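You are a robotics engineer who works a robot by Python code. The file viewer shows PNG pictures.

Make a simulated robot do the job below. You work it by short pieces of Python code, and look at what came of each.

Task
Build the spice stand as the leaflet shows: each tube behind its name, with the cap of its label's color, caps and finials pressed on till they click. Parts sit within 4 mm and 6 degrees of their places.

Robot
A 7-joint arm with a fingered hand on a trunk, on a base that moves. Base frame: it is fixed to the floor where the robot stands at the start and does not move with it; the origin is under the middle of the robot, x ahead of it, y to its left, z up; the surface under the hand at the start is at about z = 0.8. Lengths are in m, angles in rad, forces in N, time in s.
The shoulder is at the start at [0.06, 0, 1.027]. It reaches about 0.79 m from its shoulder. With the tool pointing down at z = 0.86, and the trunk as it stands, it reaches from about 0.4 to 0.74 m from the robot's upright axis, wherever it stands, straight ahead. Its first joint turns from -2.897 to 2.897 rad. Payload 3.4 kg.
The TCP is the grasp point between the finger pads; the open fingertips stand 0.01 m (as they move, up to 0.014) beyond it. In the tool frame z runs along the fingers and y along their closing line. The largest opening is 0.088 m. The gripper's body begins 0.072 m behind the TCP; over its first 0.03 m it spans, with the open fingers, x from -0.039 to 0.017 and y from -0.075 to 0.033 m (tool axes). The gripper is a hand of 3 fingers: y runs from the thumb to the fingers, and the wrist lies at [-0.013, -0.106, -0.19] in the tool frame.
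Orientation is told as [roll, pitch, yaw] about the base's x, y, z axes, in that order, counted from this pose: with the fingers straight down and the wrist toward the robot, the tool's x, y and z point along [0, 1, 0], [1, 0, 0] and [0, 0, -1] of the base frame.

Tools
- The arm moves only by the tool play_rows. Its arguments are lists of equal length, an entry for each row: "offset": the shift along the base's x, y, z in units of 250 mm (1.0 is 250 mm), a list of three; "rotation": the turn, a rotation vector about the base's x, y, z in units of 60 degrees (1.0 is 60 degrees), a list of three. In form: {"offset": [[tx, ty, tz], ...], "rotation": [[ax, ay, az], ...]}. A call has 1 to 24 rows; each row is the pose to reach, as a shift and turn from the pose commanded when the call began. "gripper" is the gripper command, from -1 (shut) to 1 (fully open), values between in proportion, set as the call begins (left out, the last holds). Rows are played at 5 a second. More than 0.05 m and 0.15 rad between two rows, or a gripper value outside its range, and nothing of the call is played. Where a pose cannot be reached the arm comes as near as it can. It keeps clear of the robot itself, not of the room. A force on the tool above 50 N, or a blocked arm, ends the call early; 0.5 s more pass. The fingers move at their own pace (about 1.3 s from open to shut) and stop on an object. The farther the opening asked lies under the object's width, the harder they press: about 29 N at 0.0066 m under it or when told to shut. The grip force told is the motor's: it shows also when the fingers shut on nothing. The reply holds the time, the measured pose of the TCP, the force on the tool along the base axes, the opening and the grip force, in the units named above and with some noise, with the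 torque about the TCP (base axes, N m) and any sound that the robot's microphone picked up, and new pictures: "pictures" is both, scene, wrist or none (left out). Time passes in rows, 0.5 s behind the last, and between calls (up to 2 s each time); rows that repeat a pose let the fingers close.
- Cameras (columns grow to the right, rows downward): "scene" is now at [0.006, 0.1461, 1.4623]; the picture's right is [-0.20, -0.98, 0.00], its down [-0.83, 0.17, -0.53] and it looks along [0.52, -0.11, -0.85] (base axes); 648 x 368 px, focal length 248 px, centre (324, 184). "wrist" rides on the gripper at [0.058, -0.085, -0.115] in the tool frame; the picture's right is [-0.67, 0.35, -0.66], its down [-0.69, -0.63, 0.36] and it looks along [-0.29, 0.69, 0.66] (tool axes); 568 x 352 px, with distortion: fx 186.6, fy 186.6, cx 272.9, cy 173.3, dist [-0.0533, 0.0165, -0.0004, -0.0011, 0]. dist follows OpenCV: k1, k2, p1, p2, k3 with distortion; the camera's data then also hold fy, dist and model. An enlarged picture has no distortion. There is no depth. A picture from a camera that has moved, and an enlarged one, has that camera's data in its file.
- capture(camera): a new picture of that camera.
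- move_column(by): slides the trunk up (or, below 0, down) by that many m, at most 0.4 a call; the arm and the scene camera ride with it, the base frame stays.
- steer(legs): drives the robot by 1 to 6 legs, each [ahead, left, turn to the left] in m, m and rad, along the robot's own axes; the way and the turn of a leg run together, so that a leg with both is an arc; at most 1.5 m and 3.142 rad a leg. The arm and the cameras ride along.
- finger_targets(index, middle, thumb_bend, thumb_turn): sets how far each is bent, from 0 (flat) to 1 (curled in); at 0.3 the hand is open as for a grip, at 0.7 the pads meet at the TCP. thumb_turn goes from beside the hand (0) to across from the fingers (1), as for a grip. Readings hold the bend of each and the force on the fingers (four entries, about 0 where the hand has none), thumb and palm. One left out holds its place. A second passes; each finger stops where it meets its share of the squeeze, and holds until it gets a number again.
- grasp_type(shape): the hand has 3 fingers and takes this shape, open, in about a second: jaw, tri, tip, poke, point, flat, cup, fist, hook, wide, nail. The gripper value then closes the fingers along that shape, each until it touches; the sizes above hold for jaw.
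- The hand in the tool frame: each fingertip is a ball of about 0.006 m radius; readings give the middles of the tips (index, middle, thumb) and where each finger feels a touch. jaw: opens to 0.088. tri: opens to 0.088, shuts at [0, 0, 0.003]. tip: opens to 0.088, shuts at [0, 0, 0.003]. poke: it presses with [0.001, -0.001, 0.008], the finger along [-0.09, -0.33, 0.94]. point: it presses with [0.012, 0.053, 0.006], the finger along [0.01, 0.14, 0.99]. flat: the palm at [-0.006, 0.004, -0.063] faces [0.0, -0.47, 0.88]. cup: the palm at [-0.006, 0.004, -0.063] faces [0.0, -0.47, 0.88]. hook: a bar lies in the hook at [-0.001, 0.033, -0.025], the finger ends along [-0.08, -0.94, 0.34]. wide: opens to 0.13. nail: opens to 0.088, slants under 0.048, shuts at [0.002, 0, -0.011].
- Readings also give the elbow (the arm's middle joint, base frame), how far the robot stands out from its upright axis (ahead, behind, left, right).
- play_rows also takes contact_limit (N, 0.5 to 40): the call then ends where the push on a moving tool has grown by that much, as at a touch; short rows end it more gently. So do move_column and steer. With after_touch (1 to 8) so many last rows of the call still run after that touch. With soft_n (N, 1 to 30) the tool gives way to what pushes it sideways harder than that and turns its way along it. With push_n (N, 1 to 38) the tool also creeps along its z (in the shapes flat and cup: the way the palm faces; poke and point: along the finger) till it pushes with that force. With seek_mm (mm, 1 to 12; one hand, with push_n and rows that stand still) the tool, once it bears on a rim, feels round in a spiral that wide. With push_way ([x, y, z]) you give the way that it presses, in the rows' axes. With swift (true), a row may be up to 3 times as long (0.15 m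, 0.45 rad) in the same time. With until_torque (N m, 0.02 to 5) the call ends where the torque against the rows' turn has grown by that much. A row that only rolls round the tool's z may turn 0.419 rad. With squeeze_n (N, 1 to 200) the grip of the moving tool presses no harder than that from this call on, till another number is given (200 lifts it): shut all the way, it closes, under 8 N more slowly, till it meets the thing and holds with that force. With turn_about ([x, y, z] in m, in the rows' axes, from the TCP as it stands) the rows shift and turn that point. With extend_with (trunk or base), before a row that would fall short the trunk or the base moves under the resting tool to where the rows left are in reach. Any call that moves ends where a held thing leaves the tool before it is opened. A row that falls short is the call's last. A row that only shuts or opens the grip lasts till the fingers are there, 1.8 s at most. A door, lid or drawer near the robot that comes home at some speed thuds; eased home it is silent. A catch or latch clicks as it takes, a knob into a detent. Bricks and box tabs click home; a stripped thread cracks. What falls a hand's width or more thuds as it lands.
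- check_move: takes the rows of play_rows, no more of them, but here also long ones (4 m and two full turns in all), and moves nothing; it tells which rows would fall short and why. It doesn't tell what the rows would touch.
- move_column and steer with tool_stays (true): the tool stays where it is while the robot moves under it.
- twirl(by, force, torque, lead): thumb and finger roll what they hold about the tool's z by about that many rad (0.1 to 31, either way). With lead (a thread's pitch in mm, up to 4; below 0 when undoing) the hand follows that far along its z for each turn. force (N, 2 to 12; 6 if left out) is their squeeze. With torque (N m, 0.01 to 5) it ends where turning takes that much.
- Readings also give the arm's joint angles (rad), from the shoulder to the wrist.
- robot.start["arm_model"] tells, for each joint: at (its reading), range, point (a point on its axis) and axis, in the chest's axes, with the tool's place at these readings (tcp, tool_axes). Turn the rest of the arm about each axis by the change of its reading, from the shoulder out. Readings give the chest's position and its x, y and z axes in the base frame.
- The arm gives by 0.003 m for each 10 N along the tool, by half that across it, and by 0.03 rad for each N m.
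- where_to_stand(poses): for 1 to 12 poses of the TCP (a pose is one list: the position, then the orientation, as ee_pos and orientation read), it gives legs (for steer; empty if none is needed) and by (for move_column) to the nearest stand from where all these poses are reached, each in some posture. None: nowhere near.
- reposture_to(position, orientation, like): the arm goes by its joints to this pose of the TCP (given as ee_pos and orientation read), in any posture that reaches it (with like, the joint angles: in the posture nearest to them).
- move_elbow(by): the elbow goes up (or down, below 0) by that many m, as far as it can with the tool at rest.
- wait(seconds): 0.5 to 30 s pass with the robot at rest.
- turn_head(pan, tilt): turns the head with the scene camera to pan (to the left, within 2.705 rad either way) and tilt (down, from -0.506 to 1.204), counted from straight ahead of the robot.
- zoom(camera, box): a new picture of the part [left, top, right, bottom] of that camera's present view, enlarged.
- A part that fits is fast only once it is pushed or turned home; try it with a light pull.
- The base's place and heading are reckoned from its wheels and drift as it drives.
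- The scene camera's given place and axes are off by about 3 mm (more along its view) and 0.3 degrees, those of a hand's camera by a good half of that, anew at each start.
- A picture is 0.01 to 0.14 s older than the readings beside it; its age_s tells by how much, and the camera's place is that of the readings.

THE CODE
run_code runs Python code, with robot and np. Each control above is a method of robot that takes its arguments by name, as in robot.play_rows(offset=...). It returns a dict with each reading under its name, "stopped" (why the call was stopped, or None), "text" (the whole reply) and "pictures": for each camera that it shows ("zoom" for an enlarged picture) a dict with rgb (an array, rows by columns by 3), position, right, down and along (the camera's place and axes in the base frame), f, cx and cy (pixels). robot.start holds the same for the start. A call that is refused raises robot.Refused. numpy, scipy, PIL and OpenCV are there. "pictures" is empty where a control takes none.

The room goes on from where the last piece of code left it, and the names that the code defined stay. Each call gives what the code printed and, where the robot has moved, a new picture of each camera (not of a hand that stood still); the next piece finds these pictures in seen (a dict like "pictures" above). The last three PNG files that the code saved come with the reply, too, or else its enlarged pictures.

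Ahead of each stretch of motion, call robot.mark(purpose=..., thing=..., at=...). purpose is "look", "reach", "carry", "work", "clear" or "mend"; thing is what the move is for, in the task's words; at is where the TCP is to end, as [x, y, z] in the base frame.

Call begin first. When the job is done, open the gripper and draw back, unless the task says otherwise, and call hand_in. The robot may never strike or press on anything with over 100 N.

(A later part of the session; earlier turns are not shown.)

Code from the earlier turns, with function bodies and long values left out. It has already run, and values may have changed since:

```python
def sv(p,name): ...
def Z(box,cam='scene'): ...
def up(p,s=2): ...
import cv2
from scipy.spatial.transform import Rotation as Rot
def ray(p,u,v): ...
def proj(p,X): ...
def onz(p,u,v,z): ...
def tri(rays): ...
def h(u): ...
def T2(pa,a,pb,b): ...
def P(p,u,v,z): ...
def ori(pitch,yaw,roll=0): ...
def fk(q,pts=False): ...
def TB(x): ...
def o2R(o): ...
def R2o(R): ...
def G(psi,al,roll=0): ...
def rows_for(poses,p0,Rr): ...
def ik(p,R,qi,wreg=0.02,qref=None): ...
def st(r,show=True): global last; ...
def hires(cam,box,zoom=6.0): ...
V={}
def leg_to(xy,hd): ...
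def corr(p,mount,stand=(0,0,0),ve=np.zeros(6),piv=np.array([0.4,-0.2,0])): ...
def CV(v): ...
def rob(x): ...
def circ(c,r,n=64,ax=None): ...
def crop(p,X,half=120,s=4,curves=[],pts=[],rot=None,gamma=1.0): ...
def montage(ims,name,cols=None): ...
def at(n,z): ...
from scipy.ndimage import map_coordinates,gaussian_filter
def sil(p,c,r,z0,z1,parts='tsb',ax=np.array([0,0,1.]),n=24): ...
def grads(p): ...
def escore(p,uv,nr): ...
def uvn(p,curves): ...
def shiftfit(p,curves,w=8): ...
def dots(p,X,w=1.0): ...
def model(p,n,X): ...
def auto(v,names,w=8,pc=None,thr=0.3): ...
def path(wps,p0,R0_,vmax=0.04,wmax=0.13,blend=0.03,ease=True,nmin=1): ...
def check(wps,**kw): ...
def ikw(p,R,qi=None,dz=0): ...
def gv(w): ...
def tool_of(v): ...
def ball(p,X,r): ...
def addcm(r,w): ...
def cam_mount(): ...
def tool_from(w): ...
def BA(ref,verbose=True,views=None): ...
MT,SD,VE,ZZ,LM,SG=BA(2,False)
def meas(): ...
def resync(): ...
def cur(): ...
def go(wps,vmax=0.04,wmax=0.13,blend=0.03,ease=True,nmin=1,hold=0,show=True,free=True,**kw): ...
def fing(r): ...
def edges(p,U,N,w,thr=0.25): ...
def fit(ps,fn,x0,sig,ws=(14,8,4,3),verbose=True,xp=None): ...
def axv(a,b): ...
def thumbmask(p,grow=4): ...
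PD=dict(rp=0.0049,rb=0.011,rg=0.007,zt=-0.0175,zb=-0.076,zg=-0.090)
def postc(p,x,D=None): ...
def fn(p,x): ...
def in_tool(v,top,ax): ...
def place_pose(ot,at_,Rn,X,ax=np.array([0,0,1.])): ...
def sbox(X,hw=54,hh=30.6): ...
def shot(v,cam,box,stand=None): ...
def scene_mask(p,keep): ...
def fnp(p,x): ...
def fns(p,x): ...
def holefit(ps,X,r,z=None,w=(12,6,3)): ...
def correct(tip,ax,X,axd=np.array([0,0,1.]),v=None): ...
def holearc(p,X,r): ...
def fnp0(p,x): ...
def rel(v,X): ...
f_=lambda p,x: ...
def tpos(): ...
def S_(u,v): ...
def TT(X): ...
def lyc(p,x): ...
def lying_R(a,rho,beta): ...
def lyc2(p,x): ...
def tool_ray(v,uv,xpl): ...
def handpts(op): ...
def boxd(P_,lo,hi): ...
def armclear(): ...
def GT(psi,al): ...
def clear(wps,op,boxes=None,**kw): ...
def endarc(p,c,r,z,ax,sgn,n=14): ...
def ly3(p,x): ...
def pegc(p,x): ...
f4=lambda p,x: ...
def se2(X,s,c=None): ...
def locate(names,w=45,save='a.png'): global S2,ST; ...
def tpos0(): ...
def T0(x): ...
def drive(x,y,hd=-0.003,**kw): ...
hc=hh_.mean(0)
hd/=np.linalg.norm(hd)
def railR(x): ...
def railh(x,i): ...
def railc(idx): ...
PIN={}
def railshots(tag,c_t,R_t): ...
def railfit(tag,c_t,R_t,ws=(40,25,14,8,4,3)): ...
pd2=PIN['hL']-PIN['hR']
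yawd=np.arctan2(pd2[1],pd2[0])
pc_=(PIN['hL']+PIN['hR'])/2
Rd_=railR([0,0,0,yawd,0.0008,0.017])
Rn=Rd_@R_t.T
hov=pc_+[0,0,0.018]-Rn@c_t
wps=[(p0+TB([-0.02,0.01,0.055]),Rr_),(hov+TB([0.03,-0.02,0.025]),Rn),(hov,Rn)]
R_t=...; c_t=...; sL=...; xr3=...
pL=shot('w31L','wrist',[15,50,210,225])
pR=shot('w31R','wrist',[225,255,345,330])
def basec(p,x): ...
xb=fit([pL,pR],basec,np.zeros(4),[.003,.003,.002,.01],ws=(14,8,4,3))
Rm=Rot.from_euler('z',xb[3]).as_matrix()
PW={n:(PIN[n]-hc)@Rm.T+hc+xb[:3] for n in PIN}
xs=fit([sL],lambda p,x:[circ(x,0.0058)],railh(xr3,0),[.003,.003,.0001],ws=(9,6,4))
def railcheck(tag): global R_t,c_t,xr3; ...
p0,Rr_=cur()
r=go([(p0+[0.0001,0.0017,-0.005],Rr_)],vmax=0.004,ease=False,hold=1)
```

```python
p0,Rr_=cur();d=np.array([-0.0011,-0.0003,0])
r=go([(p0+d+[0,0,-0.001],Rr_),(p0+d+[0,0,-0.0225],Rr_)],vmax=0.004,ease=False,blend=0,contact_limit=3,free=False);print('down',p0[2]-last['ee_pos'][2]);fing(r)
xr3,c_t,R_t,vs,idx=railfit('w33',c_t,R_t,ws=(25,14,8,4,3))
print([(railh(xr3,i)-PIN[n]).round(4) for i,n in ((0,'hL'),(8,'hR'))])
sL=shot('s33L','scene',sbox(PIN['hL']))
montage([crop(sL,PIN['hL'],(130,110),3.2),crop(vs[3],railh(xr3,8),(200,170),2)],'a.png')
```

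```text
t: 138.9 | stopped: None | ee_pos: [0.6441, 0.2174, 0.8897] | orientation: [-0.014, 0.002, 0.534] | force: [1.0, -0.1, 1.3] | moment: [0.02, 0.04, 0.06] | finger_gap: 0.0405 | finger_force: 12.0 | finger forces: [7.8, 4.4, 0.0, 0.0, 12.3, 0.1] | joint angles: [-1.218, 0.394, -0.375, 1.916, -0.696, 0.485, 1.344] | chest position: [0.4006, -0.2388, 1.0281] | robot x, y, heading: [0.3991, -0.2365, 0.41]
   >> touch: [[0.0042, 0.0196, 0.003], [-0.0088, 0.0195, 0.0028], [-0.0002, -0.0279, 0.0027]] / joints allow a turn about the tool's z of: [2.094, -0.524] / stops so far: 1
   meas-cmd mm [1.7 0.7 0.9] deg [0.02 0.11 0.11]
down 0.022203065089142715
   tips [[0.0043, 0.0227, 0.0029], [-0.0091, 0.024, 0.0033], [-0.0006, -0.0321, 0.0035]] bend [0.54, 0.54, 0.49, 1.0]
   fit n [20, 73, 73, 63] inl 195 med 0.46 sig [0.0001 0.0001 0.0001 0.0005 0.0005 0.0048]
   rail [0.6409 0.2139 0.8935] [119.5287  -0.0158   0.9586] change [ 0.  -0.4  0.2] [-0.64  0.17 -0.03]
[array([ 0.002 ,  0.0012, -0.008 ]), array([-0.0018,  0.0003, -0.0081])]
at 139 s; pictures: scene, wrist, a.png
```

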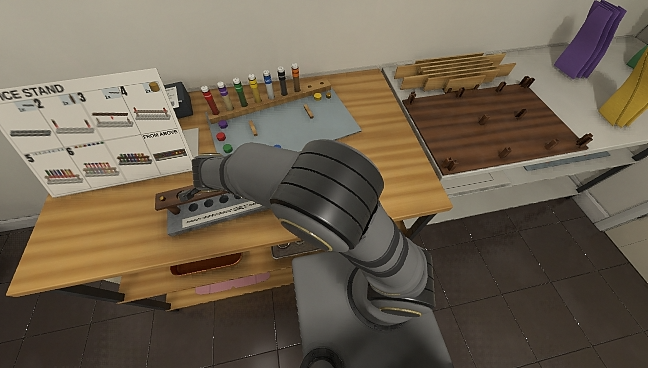

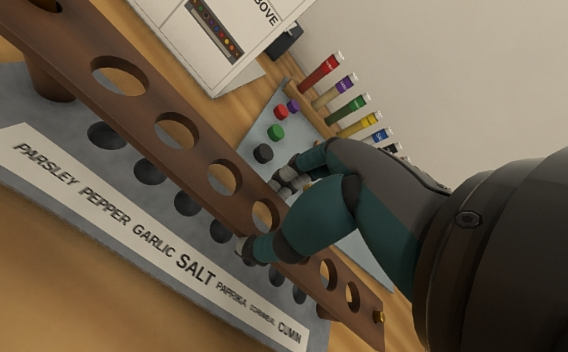

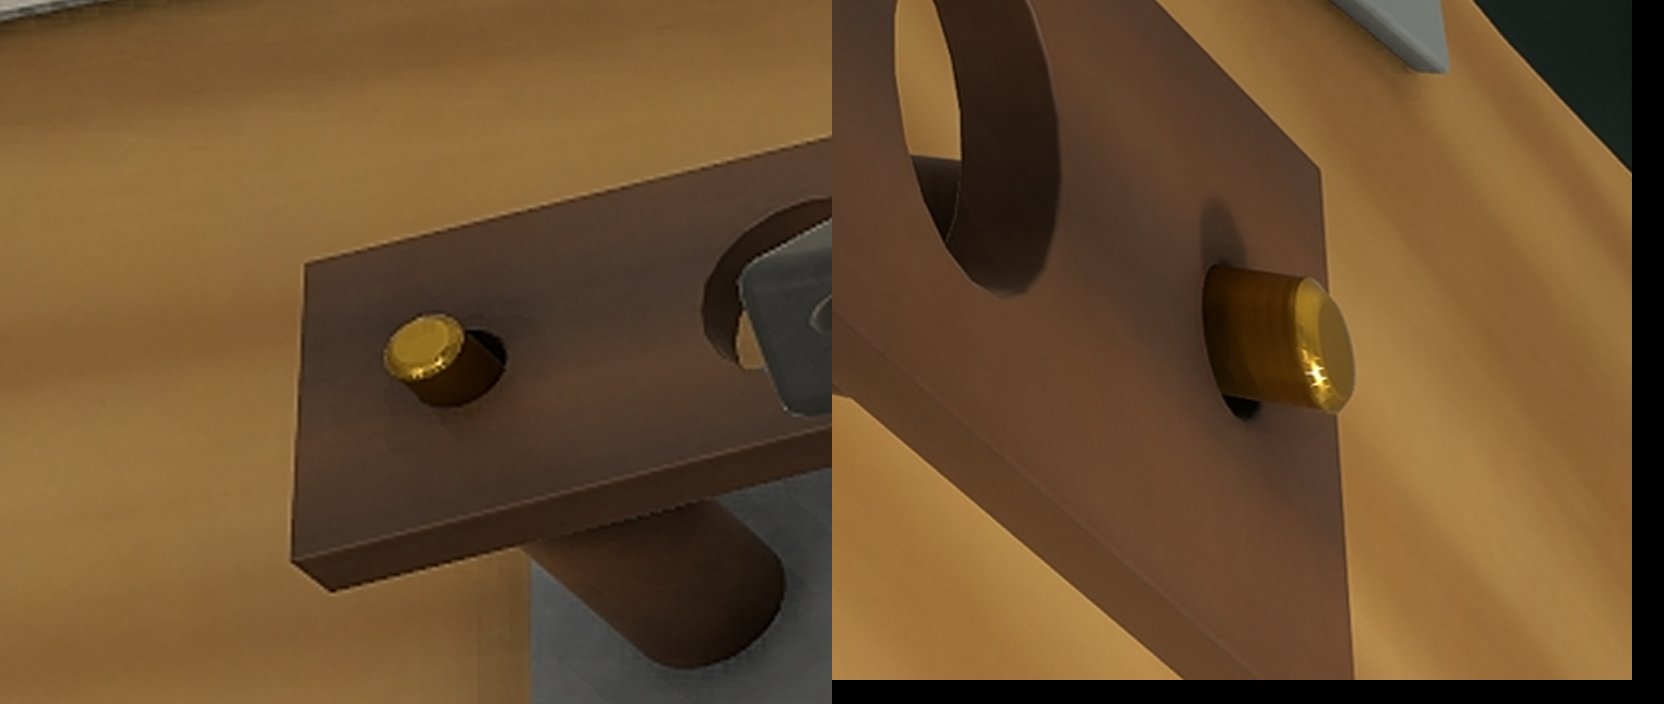

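```python
pL=shot('w34L','wrist',[15,45,210,225]);pR=shot('w34R','wrist',[225,255,345,340]);pL['key']='L';pR['key']='R'
def basec2(p,x):
    Rm=Rot.from_euler('z',x[3]).as_matrix();f=lambda X:(np.array(X)-hc)@Rm.T+hc+x[:3]
    return sum([sil(p,f(LM[n]),0.0135,0,0,'b',n=20) for n in (('h1','h2','h3') if p['key']=='L' else ('h6','h7'))],[])
xb=fit([pL,pR],basec2,np.zeros(4),[.003,.003,.0005,.01],ws=(14,8,4,3));print(xb,np.degrees(np.arctan2(hd[1],hd[0])+xb[3]),hc+xb[:3],xr3[:3],np.degrees(xr3[3]))
x=fit([sL],lambda p,x:sil(p,x,PD['rp']-0.0002,-0.004,-0.001,'st',n=12),PIN['hL'],[.002,.002,.0002],ws=(9,6,4));print('pin',x-PIN['hL'])
x=fit([sL],lambda p,x:sil(p,x,PD['rb'],0,0.02,'sb',n=16),LM['hL'],[.002,.002,.0002],ws=(9,6,4));print('foot',x-LM['hL'])
x=fit([sL],lambda p,x:[circ(x,0.0135)],LM['h1'],[.002,.002,.0001],ws=(9,6,4));print('h1',x-LM['h1'])
sv(sL,'a.png')
```

```text
fit n [59, 33] inl 88 med 0.22 sig [0.0001 0.0001 0.0002 0.0007]
[-0.0006  0.001   0.0009 -0.002 ] 120.18974796343699 [0.6401 0.2139 0.8235] [0.6409 0.2139 0.8935] 119.5287415489731
   fit n [36] inl 32 med 0.26 sig [0.0003 0.0005 0.0002]
pin [0.0014 0.0004 0.    ]
   fit n [47] inl 45 med 0.23 sig [0.0002 0.0004 0.0002]
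foot [0.0006 0.0015 0.    ]
   fit n [65] inl 65 med 0.11 sig [0.0002 0.0002 0.0001]
h1 [-0.0001  0.0001  0.    ]
at 139 s; pictures: a.png
```

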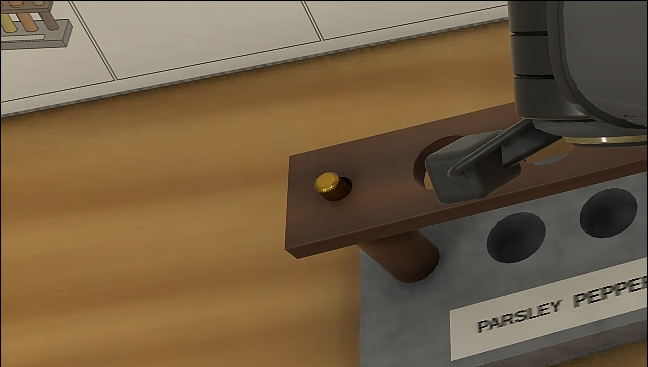

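```python
p0,Rr_=cur();dR=Rot.from_euler('z',0.011).as_matrix();cw=p0+Rr_@c_t
robot.mark(purpose='carry',thing='rail',at=list(p0))
r=go([(cw+dR@(p0-cw)+[-0.0007,0,0],dR@Rr_)],free=False,show=False)
robot.mark(purpose='clear',thing='rail',at=list(p0+[0,0,0.04]))
r=go([cur()],gripper=gv(0.062),free=False,show=False)
p0,Rr_=cur();r=go([(p0+[0,0,0.03],Rr_)],vmax=0.025,ease=False,show=False)
Rf=GT(102,0);TRI=np.array([-0.001,-0.0015,0])
gf=LM['fin1']+[0,0,-0.0025]-Rf@TRI
robot.mark(purpose='reach',thing='first finial',at=list(gf))
r=go([(gf+[0,0,0.10]+TB([-0.03,0.01,0]),Rf),(gf+[0,0,0.055],Rf),(gf+[0,0,0.03],Rf)],gripper=gv(0.034),vmax=0.03);fing(r)
ps=shot('s35','scene',[140,150,330,235]);sv(ps,'b.png')
pw=shot('w35','wrist',[190,170,300,280])
FD=dict(r=0.0095,h=0.0155)
def finc(p,x,D=FD,parts='tsb'):
    ax=axv(x[3],x[4]) if len(x)>3 else np.array([0,0,1.]);c=np.array(x[:3]);o=[]
    if 't' in parts: o+=sil(p,c,D['r']-0.0006,0,-0.0003,'t',ax,20)
    for k in 'slr':
        if k in parts: o+=sil(p,c,D['r'],-D['h']+0.001,-0.0015,k,ax,10)
    if 'b' in parts: o+=sil(p,c,D['r']-0.0001,-D['h'],0,'b',ax,20)
    return o
montage([crop(pw,LM['fin1']-[0,0,0.008],(220,200),2.4,finc(pw,LM['fin1']))],'a.png')
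```

```text
t: 144.2 | stopped: None | ee_pos: [0.828, 0.2096, 0.8492] | orientation: [0.004, 0.001, 0.628] | force: [-0.5, -0.4, 0.3] | moment: [0.03, 0.02, -0.01] | finger_gap: 0.0336 | finger_force: 0.2 | finger forces: [0.0, 0.0, 0.1, 0.0, 0.0, 0.0] | joint angles: [-0.545, 0.698, -0.115, 1.541, -0.286, 0.288, 0.515] | chest position: [0.401, -0.2388, 1.0281] | robot x, y, heading: [0.3991, -0.2365, 0.41]
   >> joints allow a turn about the tool's z of: [1.396, -1.571] / stops so far: 1
   meas-cmd mm [ 0.9  0.8 -0.2] deg [ 0.22  0.11 -0.26]
   tips [[0.0046, 0.0234, 0.0024], [-0.0086, 0.0233, 0.0034], [-0.0005, -0.0243, 0.0028]] bend [0.54, 0.55, 0.55, 1.0]
at 144 s; pictures: scene, wrist, b.png, a.png
```

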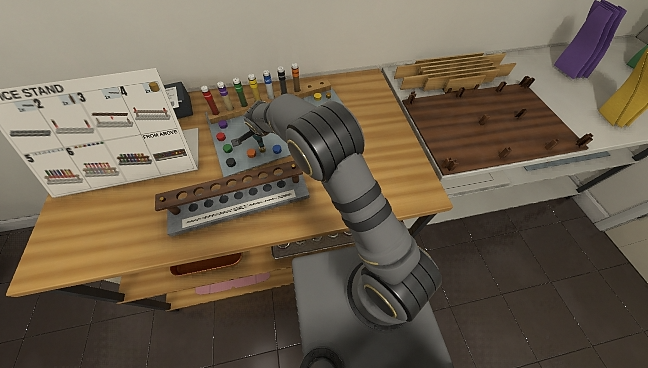

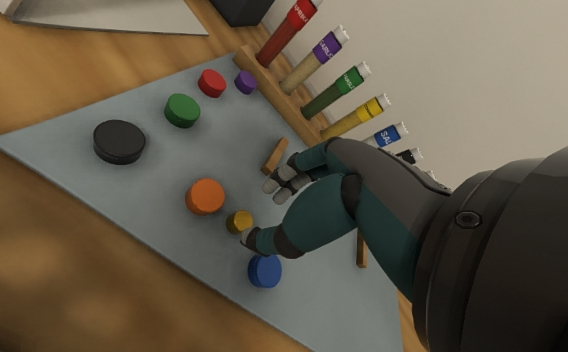

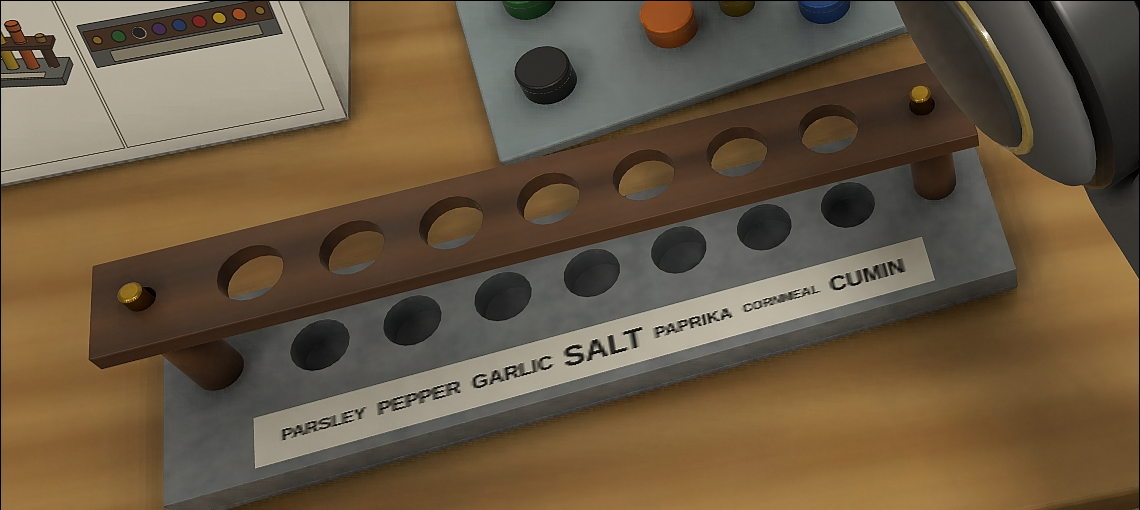

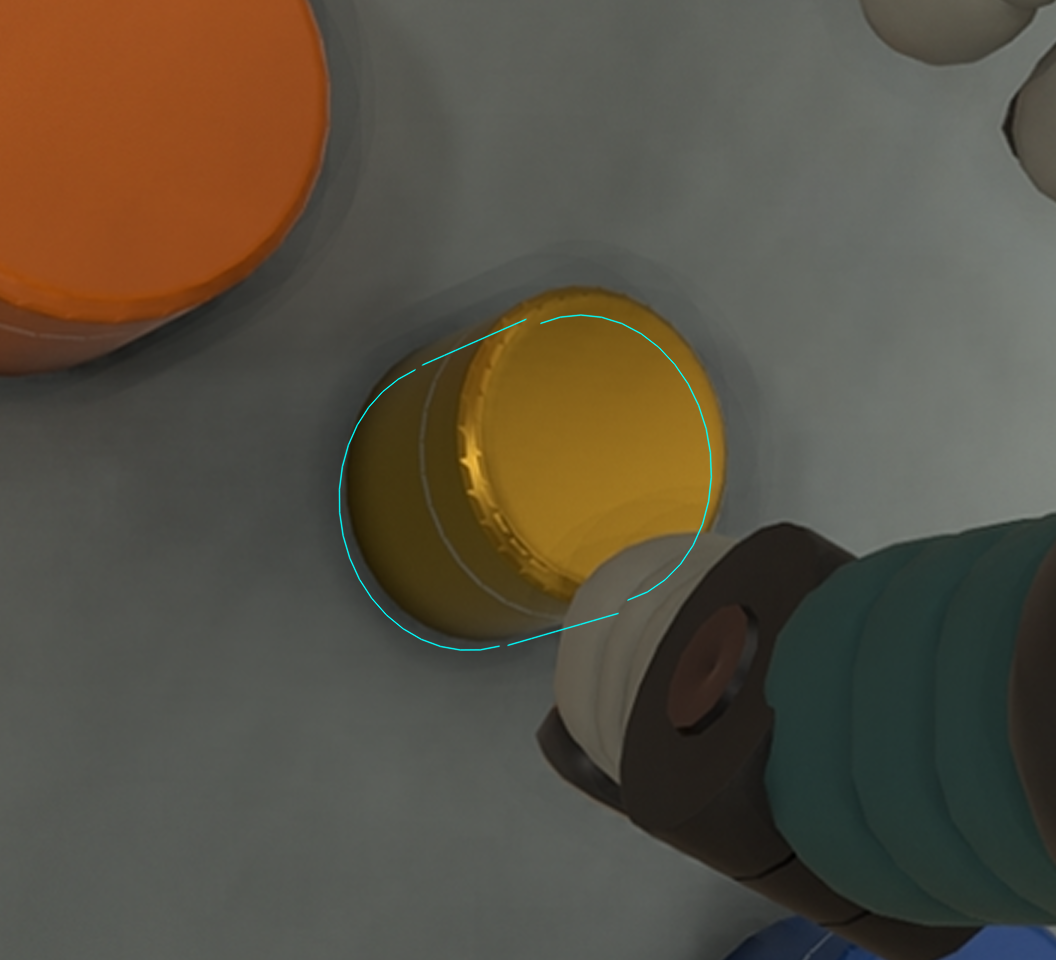

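```python
def colmask(p,fn,grow=5):
    hsv=cv2.cvtColor(cv2.GaussianBlur(p['rgb'],(0,0),1),cv2.COLOR_RGB2HSV).astype(int);k=fn(hsv[...,0],hsv[...,1],hsv[...,2]).astype(np.uint8)
    p['mask']=~(cv2.dilate(k,np.ones((2*grow+1,)*2,np.uint8))>0);return p
def polymask(p,poly,M=None):
    P_=np.array(poly,float)
    if M is not None: Mi=cv2.invertAffineTransform(M);P_=P_@Mi[:,:2].T+Mi[:,2]
    m=np.zeros(p['rgb'].shape[:2],np.uint8);cv2.fillPoly(m,[np.round(P_).astype(np.int32)],1);p['mask']=(m>0)|(p['mask'] if p.get('mask') is not None else False);return p
polymask(pw,[(540,700),(555,600),(620,530),(790,505),(1056,480),(1056,960),(520,960)],crop.M)
f=lambda p,x:finc(p,x[:3],dict(r=x[3],h=x[4]))
x=fit([pw,CV('s28')],f,np.r_[LM['fin1'],0.0095,0.0155],[.002]*3+[.001,.002],ws=(14,8,4,3));print(x,LM['fin1']);FD.update(r=x[3],h=x[4])
xf=fit([pw],finc,x[:3],[.002,.002,.0005],ws=(8,4,3));print(xf,rel('w35',xf))
xr=fit([ps],railc([1,2,3,4,5,6,7]),np.r_[hc[:2],0.8932,np.arctan2(hd[1],hd[0]),0,0],[.003,.003,.0001,.02,.0005,.0005],ws=(9,6,4,3));print('rail',xr[:3]-hc,np.degrees(xr[3]-np.arctan2(hd[1],hd[0])))
def pinc(p,x): return sil(p,x,PD['rp']-0.0001,-0.0045,-0.001,'s',n=8)+sil(p,x,PD['rp']-0.0005,0,-0.0004,'t',n=14)
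for n in PIN:
    x=fit([ps],pinc,PIN[n],[.002,.002,.0001],ws=(9,6,4));x2=fit([ps],lambda p,x:sil(p,x,PD['rb'],0,0.016,'sb',n=16),LM[n],[.002,.002,.0001],ws=(9,6,4));print(n,'pin',x-LM[n],'foot',x2-LM[n]);PIN[n]=x
montage([crop(pw,xf-[0,0,0.008],(120,120),3,finc(pw,xf))]+[crop(ps,PIN[n],(45,45),8,pinc(ps,PIN[n])) for n in PIN],'a.png')
```

```text
fit n [44, 60] inl 88 med 0.57 sig [0.0005 0.0001 0.0008 0.0002 0.0006]
[0.829  0.2076 0.8227 0.01   0.0154] [0.8276 0.2068 0.8232]
   fit n [44] inl 36 med 0.44 sig [0.0003 0.0001 0.0005]
[0.8291 0.2076 0.8228] [0.8273 0.2073 0.8216]
   fit n [245] inl 234 med 0.31 sig [0.0001 0.0001 0.0001 0.0015 0.0005 0.0005]
rail [-0.0002 -0.0007  0.0706] -0.4759775679123547
   fit n [30] inl 24 med 0.47 sig [0.0003 0.0004 0.0001]
   fit n [48] inl 46 med 0.2 sig [0.0002 0.0004 0.0001]
hL pin [0.0003 0.0008 0.0789] foot [0.0004 0.0011 0.    ]
   fit n [30] inl 24 med 0.8 sig [0.0006 0.0004 0.0001]
   fit n [48] inl 48 med 0.14 sig [0.0004 0.0002 0.0001]
hR pin [-0.0004 -0.001   0.0789] foot [ 0.0001 -0.0006 -0.    ]
at 144 s; pictures: none, as the robot has not moved
```

```python
ft=rel('w35',xf);ft[2]=0.8222;gf=ft+[0,0,-0.0028]-Rf@TRI
r=go([(gf,Rf)],vmax=0.013)
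r=go([cur()],gripper=-1,squeeze_n=14,free=False);fing(r)
ff=r['finger forces']
if min(ff[0],ff[1],ff[4])>1:
    ft_t=Rf.T@(ft-gf);Rn=GT(120,0);hov=PIN['hL']+[0,0,FD['h']+0.018]-Rn@ft_t
    p0,Rr_=cur();wps=[(p0+[0,0,0.05],Rr_),(p0+TB([-0.04,0.04,0.125]),Rr_),(hov+[0,0,0.03],Rn),(hov,Rn)]
    r=check(wps)
    robot.mark(purpose='carry',thing='first finial',at=list(hov-[0,0,0.026]))
    r=go(wps,blend=0.03,hold=1);fing(r)
    pw=shot('w36','wrist',[200,175,300,260]);ps=shot('s36','scene',sbox(PIN['hL']))
    p,R=tool_from(V['w36']);x0=np.r_[p+R@ft_t,0,0]
    montage([crop(pw,x0[:3]-[0,0,0.015],(240,210),1.9,finc(pw,x0)+pinc(pw,PIN['hL'])),crop(ps,x0[:3]-[0,0,0.015],(90,90),4.4,finc(ps,x0)+pinc(ps,PIN['hL']))],'a.png')
```

```text
t: 145.4 | stopped: None | ee_pos: [0.8286, 0.2103, 0.8193] | orientation: [0.003, 0.0, 0.637] | force: [0.0, 0.4, -0.7] | moment: [-0.01, -0.01, 0.01] | finger_gap: 0.0336 | finger_force: 0.1 | finger forces: [0.1, 0.0, 0.1, 0.0, 0.1, 0.1] | joint angles: [-0.56, 0.766, -0.138, 1.546, -0.291, 0.216, 0.534] | chest position: [0.4011, -0.2388, 1.0281] | robot x, y, heading: [0.3991, -0.2365, 0.41]
   >> joints allow a turn about the tool's z of: [1.396, -1.571] / stops so far: 1
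   meas-cmd mm [0.9 0.6 0.5] deg [0.15 0.04 0.16]
t: 146.9 | stopped: None | ee_pos: [0.8284, 0.2102, 0.819] | orientation: [0.003, 0.0, 0.637] | force: [-0.8, -0.9, 0.8] | moment: [0.03, 0.02, 0.02] | finger_gap: 0.0116 | finger_force: 10.1 | finger forces: [6.0, 2.1, 0.1, 0.0, 8.1, 0.0] | joint angles: [-0.56, 0.766, -0.138, 1.546, -0.291, 0.215, 0.534] | chest position: [0.401, -0.2388, 1.0281] | robot x, y, heading: [0.3991, -0.2365, 0.41]
   >> mean force: [0.17, 0.02, 0.07] / touch: [[0.0032, 0.0087, 0.0037], [-0.0066, 0.0085, 0.0025], [-0.0001, -0.0097, 0.0021]] / joints allow a turn about the tool's z of: [1.396, -1.571] / stops so far: 1
   meas-cmd mm [0.5 0.3 0. ] deg [0.09 0.04 0.13]
   tips [[0.0049, 0.0127, 0.0044], [-0.0083, 0.0105, 0.0031], [0.0002, -0.0137, 0.0036]] bend [0.64, 0.65, 0.64, 1.0]
13 rows: every row is in reach
t: 150.1 | stopped: None | ee_pos: [0.5546, 0.3644, 0.9317] | orientation: [-0.001, 0.002, 0.944] | force: [-0.3, 0.3, -0.2] | moment: [0.0, -0.01, 0.0] | finger_gap: 0.0115 | finger_force: 9.5 | finger forces: [8.0, 3.5, 0.0, 0.0, 10.8, 0.1] | joint angles: [-1.11, 0.67, -0.073, 1.3, -0.45, 0.653, 0.822] | chest position: [0.4005, -0.2386, 1.0281] | robot x, y, heading: [0.3991, -0.2365, 0.41]
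   >> touch: [[0.0027, 0.0086, 0.0035], [-0.0082, 0.0064, 0.0029], [-0.0002, -0.0098, 0.0017]] / joints allow a turn about the tool's z of: [0.873, -1.571] / stops so far: 1
   meas-cmd mm [ 1.5 -1.3 -0.2] deg [-0.14 -0.05 -0.21]
   tips [[0.0045, 0.0106, 0.0039], [-0.0101, 0.011, 0.0029], [0.0002, -0.0137, 0.0036]] bend [0.65, 0.66, 0.64, 1.0]
at 150 s; pictures: scene, wrist, a.png
```

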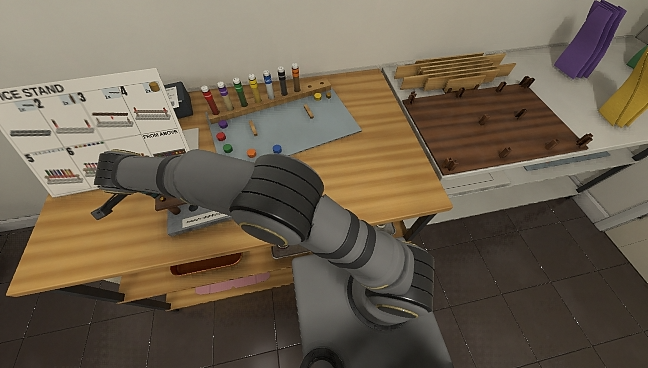

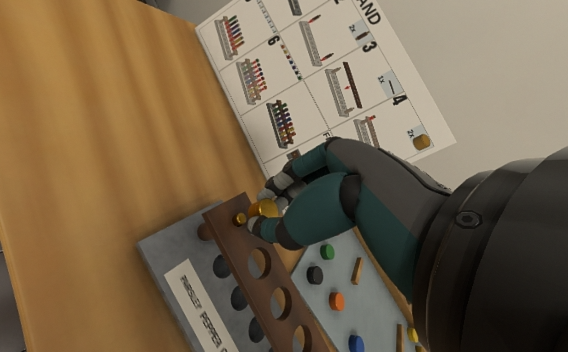

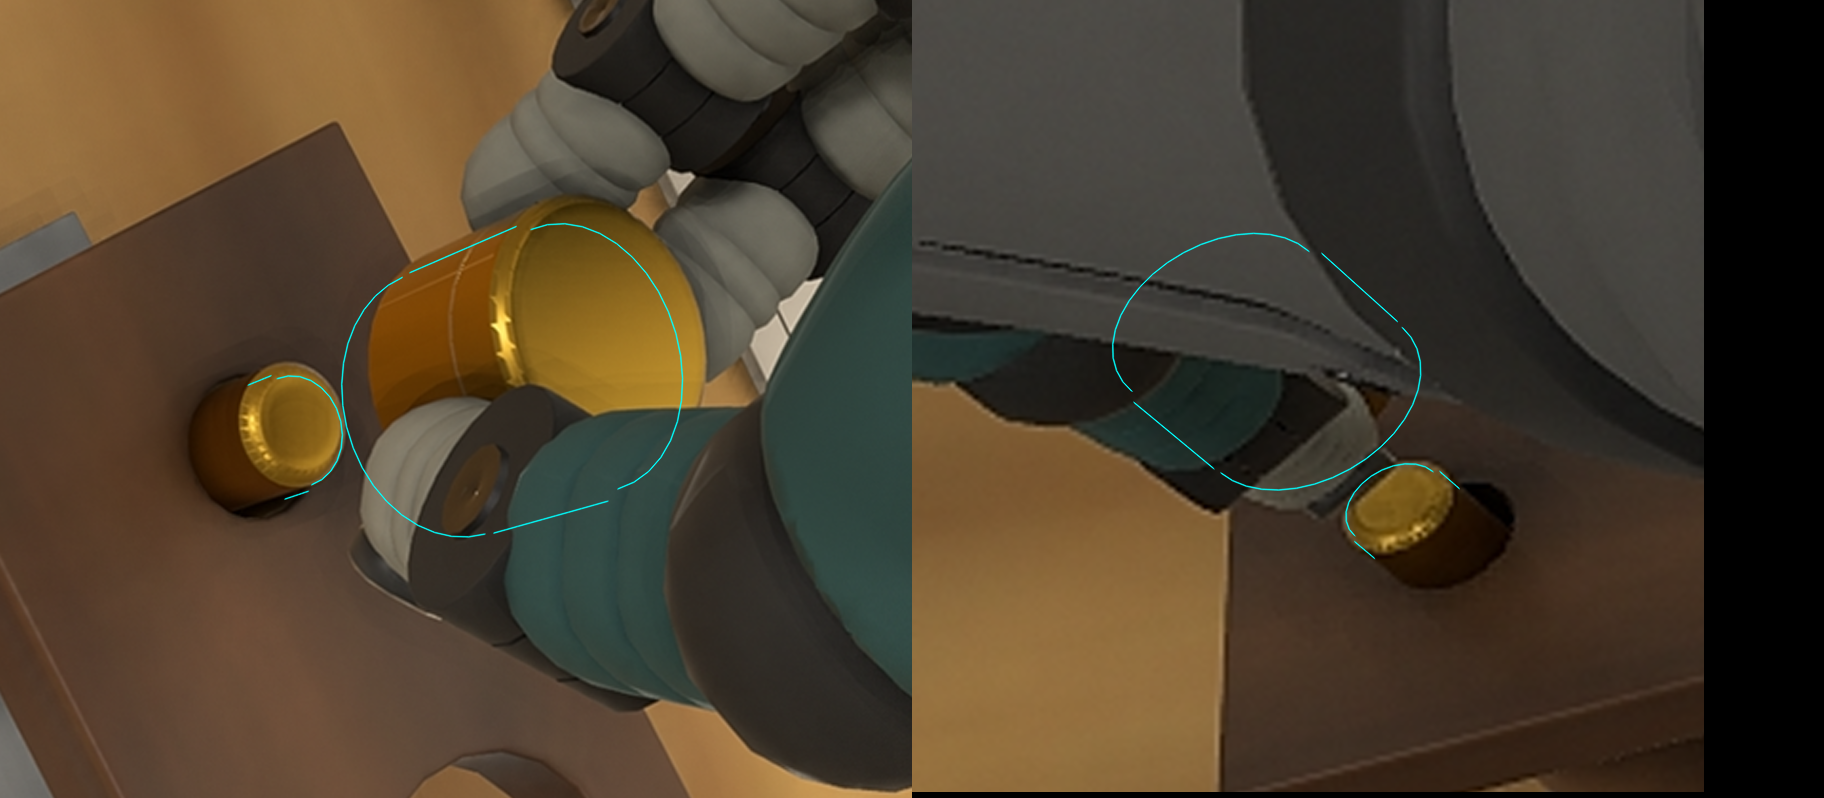

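```python
polymask(pw,[(340,560),(355,450),(400,398),(470,385),(540,375),(600,398),(750,395),(912,150),(912,798),(340,798)],np.c_[np.eye(2)*1.9,np.array([240*1.9,210*1.9])-1.9*proj(pw,x0[:3]-[0,0,0.015])[0]])
TM=(np.array([(340,560),(355,450),(400,398),(470,385),(540,375),(600,398),(750,395),(912,150),(2500,150),(2500,1100),(800,1100),(640,720),(340,580)],float)-[240*1.9,210*1.9])/1.9+proj(pw,x0[:3]-[0,0,0.015])[0];TMN=(TM-[pw['cx'],pw['cy']])/pw['f']
w35=CV('w35')
best=[]
for zs_ in np.arange(-0.009,-0.004,0.0002):
    U,N=uvn(w35,[c[4:14] for c in sil(w35,xf,FD['r'],zs_,0,'b',n=20)]);best.append((map_coordinates(w35['rgb'][...,2].astype(float),U.T[::-1],order=1).mean(),zs_))
FD['seam']=max(best)[1];print('seam',FD['seam'])
def ridgefit(p,curve,w=6):
    U,N=uvn(p,[curve]);s=np.arange(-w,w+.01,0.25);g=p['rgb'][...,2].astype(float)
    v=np.array([map_coordinates(g,(U+k*N).T[::-1],order=1) for k in s]).T;v=v-gaussian_filter(v,(0,8));return U+s[np.argmax(v,1)][:,None]*N,v.max(1)
xa=fit([pw],lambda p,x:finc(p,x),x0+np.r_[cur()[1]@np.array([-0.0018,0.001,0]),0,0],[.002,.002,.0006,.05,.05],ws=(14,8,4,3),xp=x0);print(xa,np.degrees(xa[3:]))
pin_w=fit([pw],lambda p,x:pinc(p,x)+sil(p,x,PD['rp'],-0.008,-0.0045,'s',n=6),PIN['hL'],[.002,.002,.0002],ws=(14,8,4,3));print('pin',pin_w,PIN['hL'])
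ax=axv(xa[3],xa[4]);bot=xa[:3]-ax*FD['h'];print('bottom-pin',(bot-pin_w)*1000,'tool',in_tool('w36',xa[:3],ax))
montage([crop(pw,x0[:3]-[0,0,0.015],(200,150),3.3,finc(pw,xa)+sil(pw,xa[:3],FD['r'],FD['seam'],0,'b',ax,40)+pinc(pw,pin_w))],'b.png')
```

```text
seam -0.00539999999999999
   fit n [35] inl 30 med 0.24 sig [0.0008 0.0004 0.0009 0.0584 0.0321]
[0.5574 0.3641 0.9354 0.0103 0.002 ] [0.5923 0.1144]
   fit n [42] inl 24 med 0.72 sig [0.0002 0.0001 0.0002]
pin [0.5537 0.3643 0.9016] [0.5533 0.3637 0.9015]
bottom-pin [ 3.5882 -0.1939 18.4096] tool (array([-0.0018,  0.0014, -0.0032]), array([-0.0104,  0.0069, -0.9999]))
at 150 s; pictures: b.png
```

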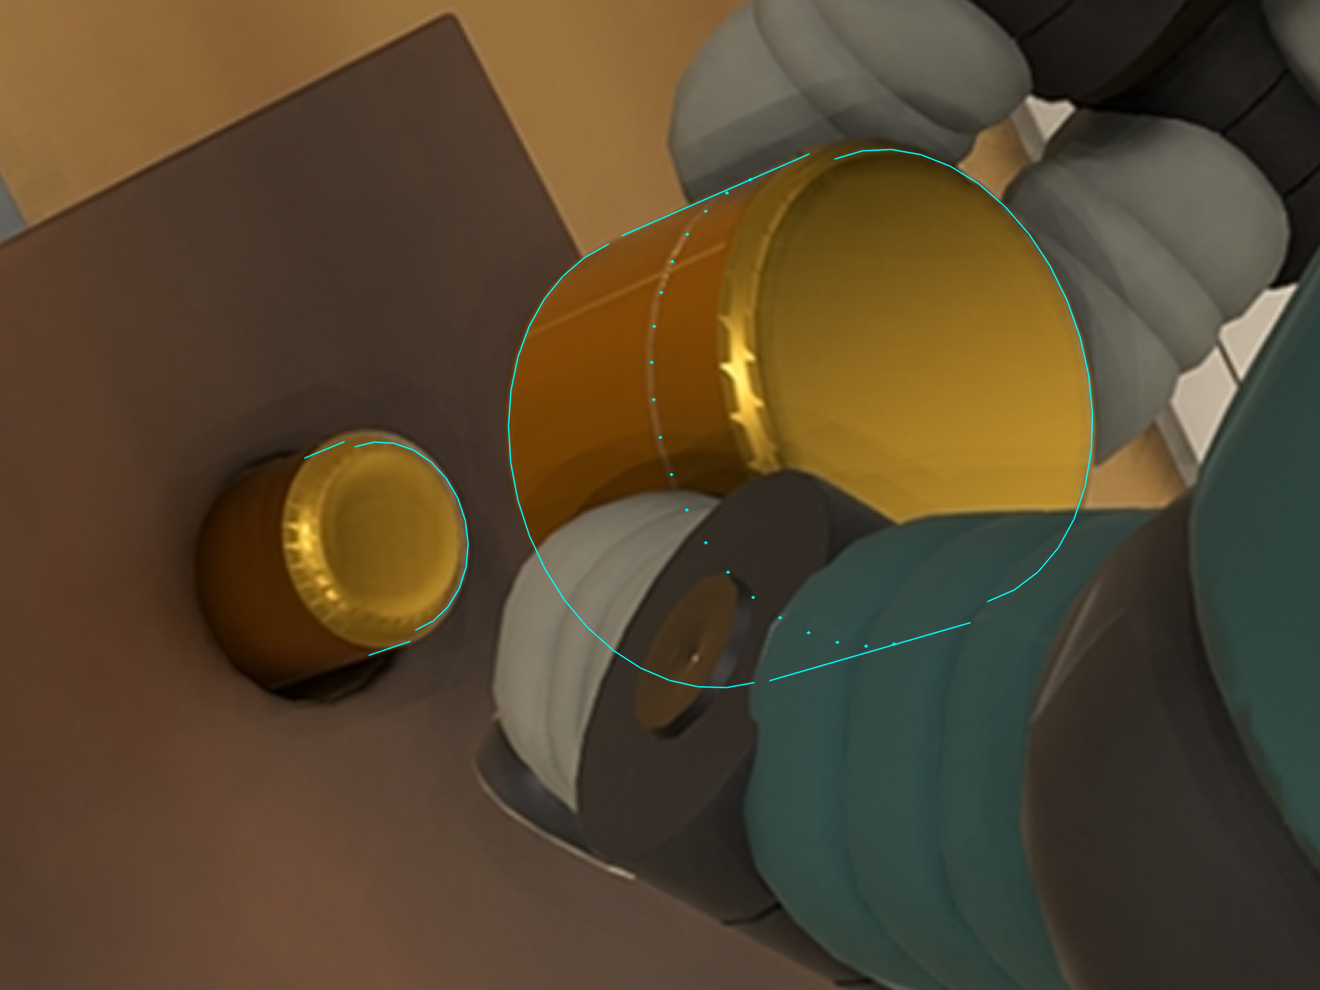

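```python
XR=xr.copy()
def stand_off(v,ids,box=None):
    w=robot.capture(camera='wrist')['pictures']['wrist'];uv=proj(corr(w,MT['wrist']),np.array([railh(XR,i) for i in ids]))
    b=box or [max(0,uv[:,0].min()-26),max(0,uv[:,1].min()-26),min(568,uv[:,0].max()+26),min(352,uv[:,1].max()+26)]
    pk=shot(v,'wrist',b);f=lambda p,x:railc(ids)(p,XR+np.r_[x,0,0,0])
    x=fit([pk],f,np.zeros(3),[.003,.003,.0007],ws=(16,9,5,3));return x,pk,f(pk,x)
o1,pk,cs=stand_off('w36b',[1,2]);print('stand offset',o1,'pin by rail',PIN['hL']+o1,'direct',pin_w)
ft_t=np.array([-0.0015,0.0007,-0.0038]);fb_t=ft_t+[0,0,FD['h']]
p,R=tool_from(V['w36']);e=p+R@fb_t-pin_w;print(e)
p0,Rr_=cur()
r=go([(p0+[-0.8*e[0],-0.3*e[1],0.004-e[2]],Rr_)],vmax=0.008,hold=1)
o2,pk,cs=stand_off('w37',[1,2]);p,R=tool_from(V['w37']);e=p+R@fb_t-(pin_w-o1+o2);print('finial bottom - pin',e*1000)
pw=shot('w37b','wrist',[205,180,299,239]);montage([crop(pw,p+R@fb_t,(200,150),3.3,finc(pw,p+R@ft_t)+pinc(pw,pin_w-o1+o2))],'a.png')
```

```text
fit n [74] inl 70 med 0.43 sig [0.0004 0.0001 0.0005]
stand offset [ 0.0007  0.0012 -0.0008] pin by rail [0.554  0.3649 0.9007] direct [0.5537 0.3643 0.9016]
[ 0.0032 -0.0006  0.019 ]
t: 151.3 | stopped: None | ee_pos: [0.5515, 0.3661, 0.9161] | orientation: [-0.001, 0.002, 0.944] | force: [-0.5, 0.2, -0.5] | moment: [0.0, -0.02, 0.0] | finger_gap: 0.0115 | finger_force: 10.0 | finger forces: [8.1, 3.4, 0.1, 0.1, 10.7, 0.1] | joint angles: [-1.122, 0.696, -0.086, 1.307, -0.461, 0.623, 0.85] | chest position: [0.4005, -0.2385, 1.0281] | robot x, y, heading: [0.3991, -0.2365, 0.41]
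   >> touch: [[0.0035, 0.0096, 0.0029], [-0.0074, 0.0073, 0.0031], [-0.0005, -0.01, 0.0022]] / joints allow a turn about the tool's z of: [0.873, -1.571] / stops so far: 1
   meas-cmd mm [ 0.6  0.7 -0.8] deg [-0.09 -0.01 -0.08]
   fit n [74] inl 69 med 0.42 sig [0.0004 0.0001 0.0004]
finial bottom - pin [0.9175 1.1137 3.7006]
at 151 s; pictures: scene, wrist, a.png
```

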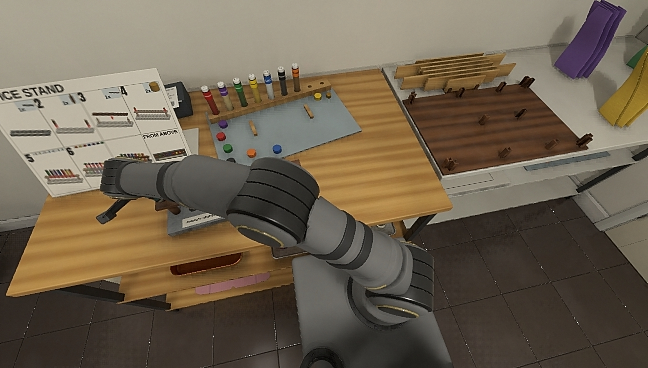

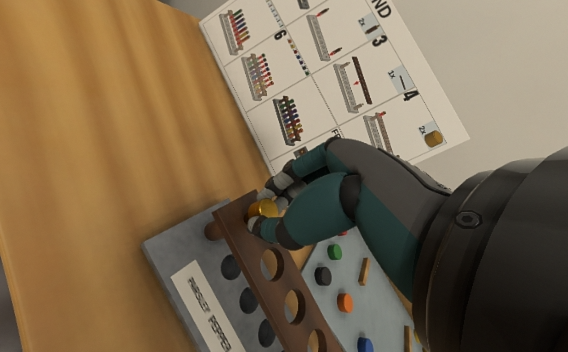

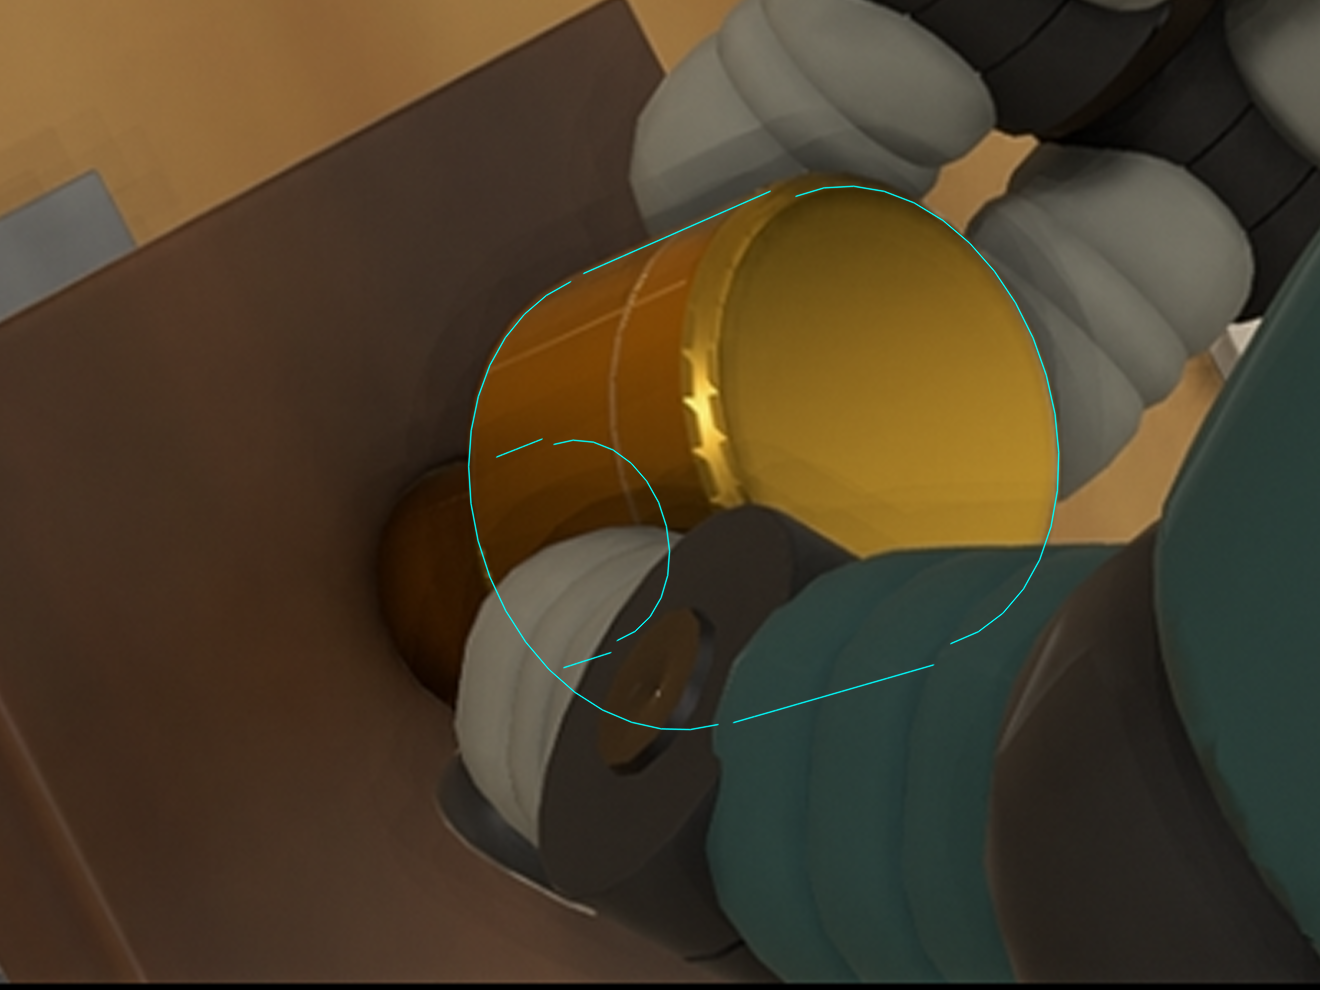

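```python
p0,Rr_=cur();d=np.r_[-e[:2],0];z0=last['ee_pos'][2]
robot.mark(purpose='carry',thing='first finial',at=list(p0+d-[0,0,0.012]))
r=go([(p0+d-[0,0,0.001],Rr_),(p0+d-[0,0,0.014],Rr_)],vmax=0.003,ease=False,blend=0,contact_limit=4,free=False);fing(r);print('down',z0-r['ee_pos'][2])
o3,pk,cs=stand_off('w38',[1,2]);p,R=tool_from(V['w38']);e=p+R@fb_t-(pin_w-o1+o3);print('finial bottom - pin',e*1000)
pw=shot('w38b','wrist',[205,180,299,239]);montage([crop(pw,p+R@fb_t,(200,150),3.3,finc(pw,p+R@ft_t)+pinc(pw,pin_w-o1+o3))],'a.png')
```

```text
t: 152.9 | stopped: stopped in row 5: the force on the tool changed by as much as was asked; the commanded pose now lies on the row's line, as far along as the tool got | ee_pos: [0.5498, 0.3661, 0.9104] | orientation: [-0.001, 0.0, 0.944] | force: [0.4, -0.2, 1.9] | moment: [0.01, 0.0, 0.02] | finger_gap: 0.0112 | finger_force: 13.2 | finger forces: [10.1, 5.4, 0.0, 0.1, 13.8, 0.1] | joint angles: [-1.133, 0.7, -0.093, 1.325, -0.468, 0.606, 0.866] | chest position: [0.4004, -0.2383, 1.0286] | robot x, y, heading: [0.3991, -0.2365, 0.41]
   >> touch: [[0.0042, 0.0077, 0.0033], [-0.0073, 0.0077, 0.003], [-0.0003, -0.0101, 0.0024]] / joints allow a turn about the tool's z of: [0.873, -1.571] / stops so far: 1 / stopped in row 5: the force on the tool changed by as much as was asked; the commanded pose now lies on the row's line, as far along as the tool got
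   meas-cmd mm [-0.2  1.3  8. ] deg [-0.   -0.05 -0.1 ]
   tips [[0.0045, 0.0106, 0.0039], [-0.0088, 0.0113, 0.0033], [-0.0002, -0.0127, 0.0015]] bend [0.65, 0.66, 0.64, 1.0]
down 0.005700000000000038
   fit n [71] inl 65 med 0.39 sig [0.0004 0.0001 0.0004]
finial bottom - pin [-1.403  -0.1809 -2.0703]
at 153 s; pictures: scene, wrist, a.png
```

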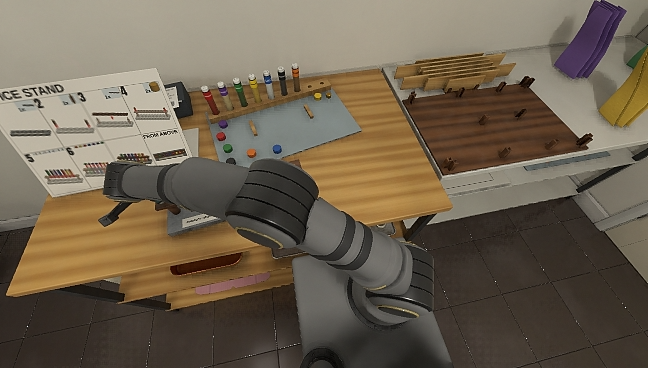

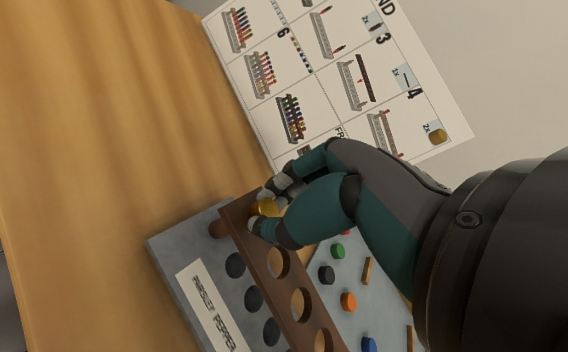

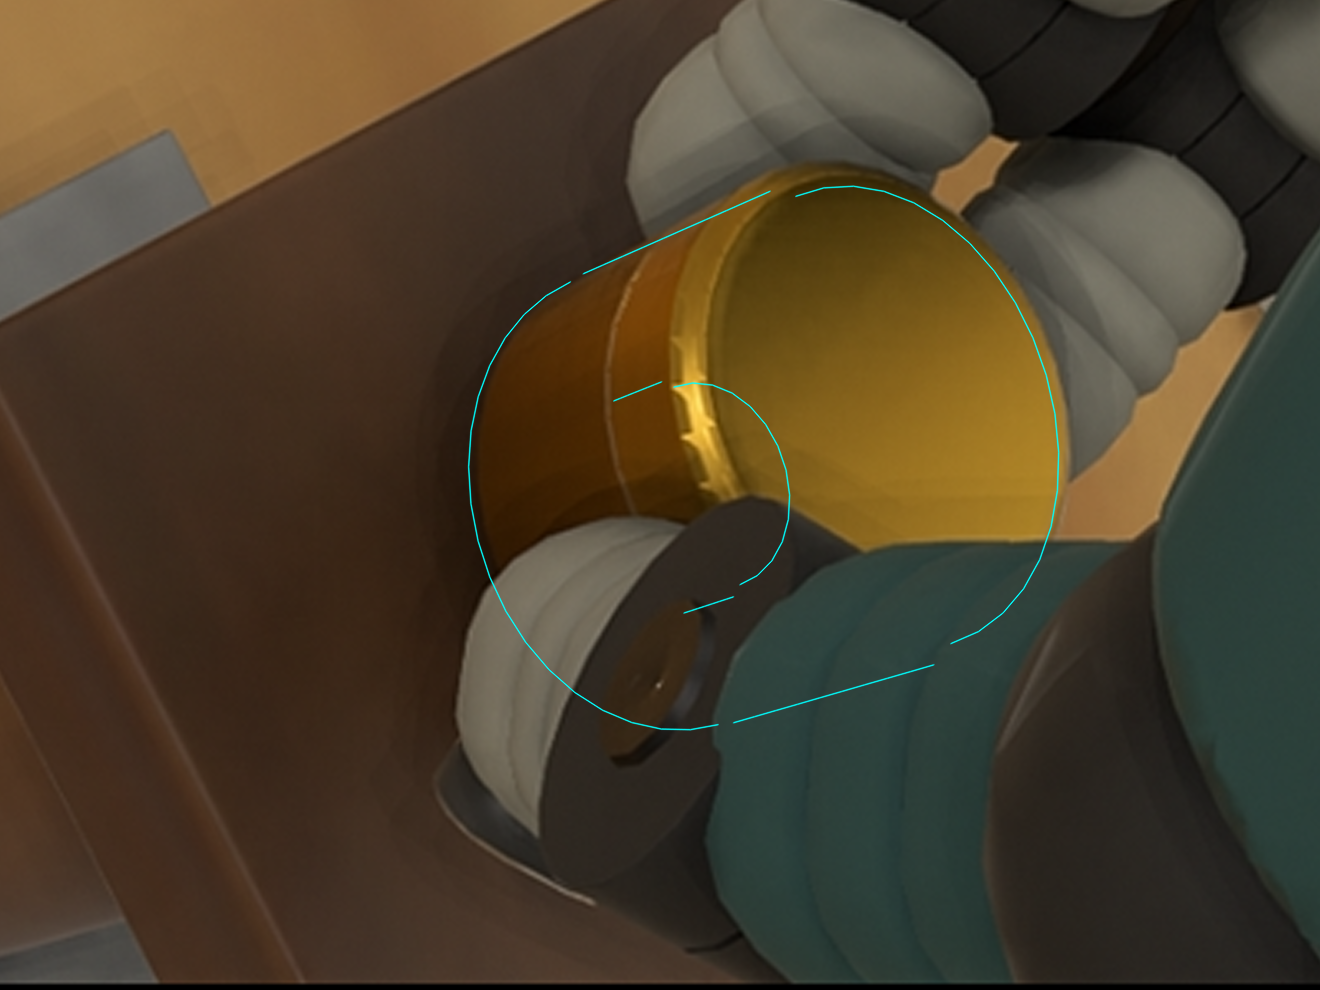

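```python
import inspect
print(cur()); print(ft_t, fb_t, PIN, pin_w)
print(last['text'])
```

```text
(array([0.5504, 0.3656, 0.9108]), array([[-0.8101,  0.5863,  0.0012],
       [ 0.5863,  0.8101, -0.0012],
       [-0.0017, -0.0003, -1.    ]]))
[-0.0015  0.0007 -0.0038] [-0.0015  0.0007  0.0116] {'hL': array([0.5533, 0.3637, 0.9015]), 'hR': array([0.7279, 0.0619, 0.9015])} [0.5537 0.3643 0.9016]
t: 152.9
ee_pos: [0.5498, 0.3661, 0.9104]
orientation: [-0.001, 0.0, 0.944]
force: [0.4, -0.2, 1.9]
moment: [0.01, 0.0, 0.02]
finger_gap: 0.0112
finger_force: 13.2
shape: jaw
bend: [0.65, 0.66, 0.64, 1.0]
finger forces: [10.1, 5.4, 0.0, 0.1, 13.8, 0.1]
fingertips: [[0.0045, 0.0106, 0.0039], [-0.0088, 0.0113, 0.0033], [-0.0002, -0.0127, 0.0015]]
touch: [[0.0042, 0.0077, 0.0033], [-0.0073, 0.0077, 0.003], [-0.0003, -0.0101, 0.0024]]
joint angles: [-1.133, 0.7, -0.093, 1.325, -0.468, 0.606, 0.866]
elbow: [0.4622, -0.0225, 1.2034]
joints allow a turn about the tool's z of: [0.873, -1.571]
trunk travel left (down, up): [-0.501, 0.089]
robot x, y, heading: [0.3991, -0.2365, 0.41]
stands out: [0.425, 0.278, 0.527, 0.279]
chest position: [0.4004, -0.2383, 1.0286]
chest axes: [[0.9158, 0.4016, 0.0006], [-0.4015, 0.9158, -0.0013], [-0.001, 0.001, 1.0]]
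head pan, tilt: [-0.206, 1.018]
stops so far: 1
stopped in row 5: the force on the tool changed by as much as was asked; the commanded pose now lies on the row's line, as far along as the tool got
at 153 s; pictures: none, as the robot has not moved
```

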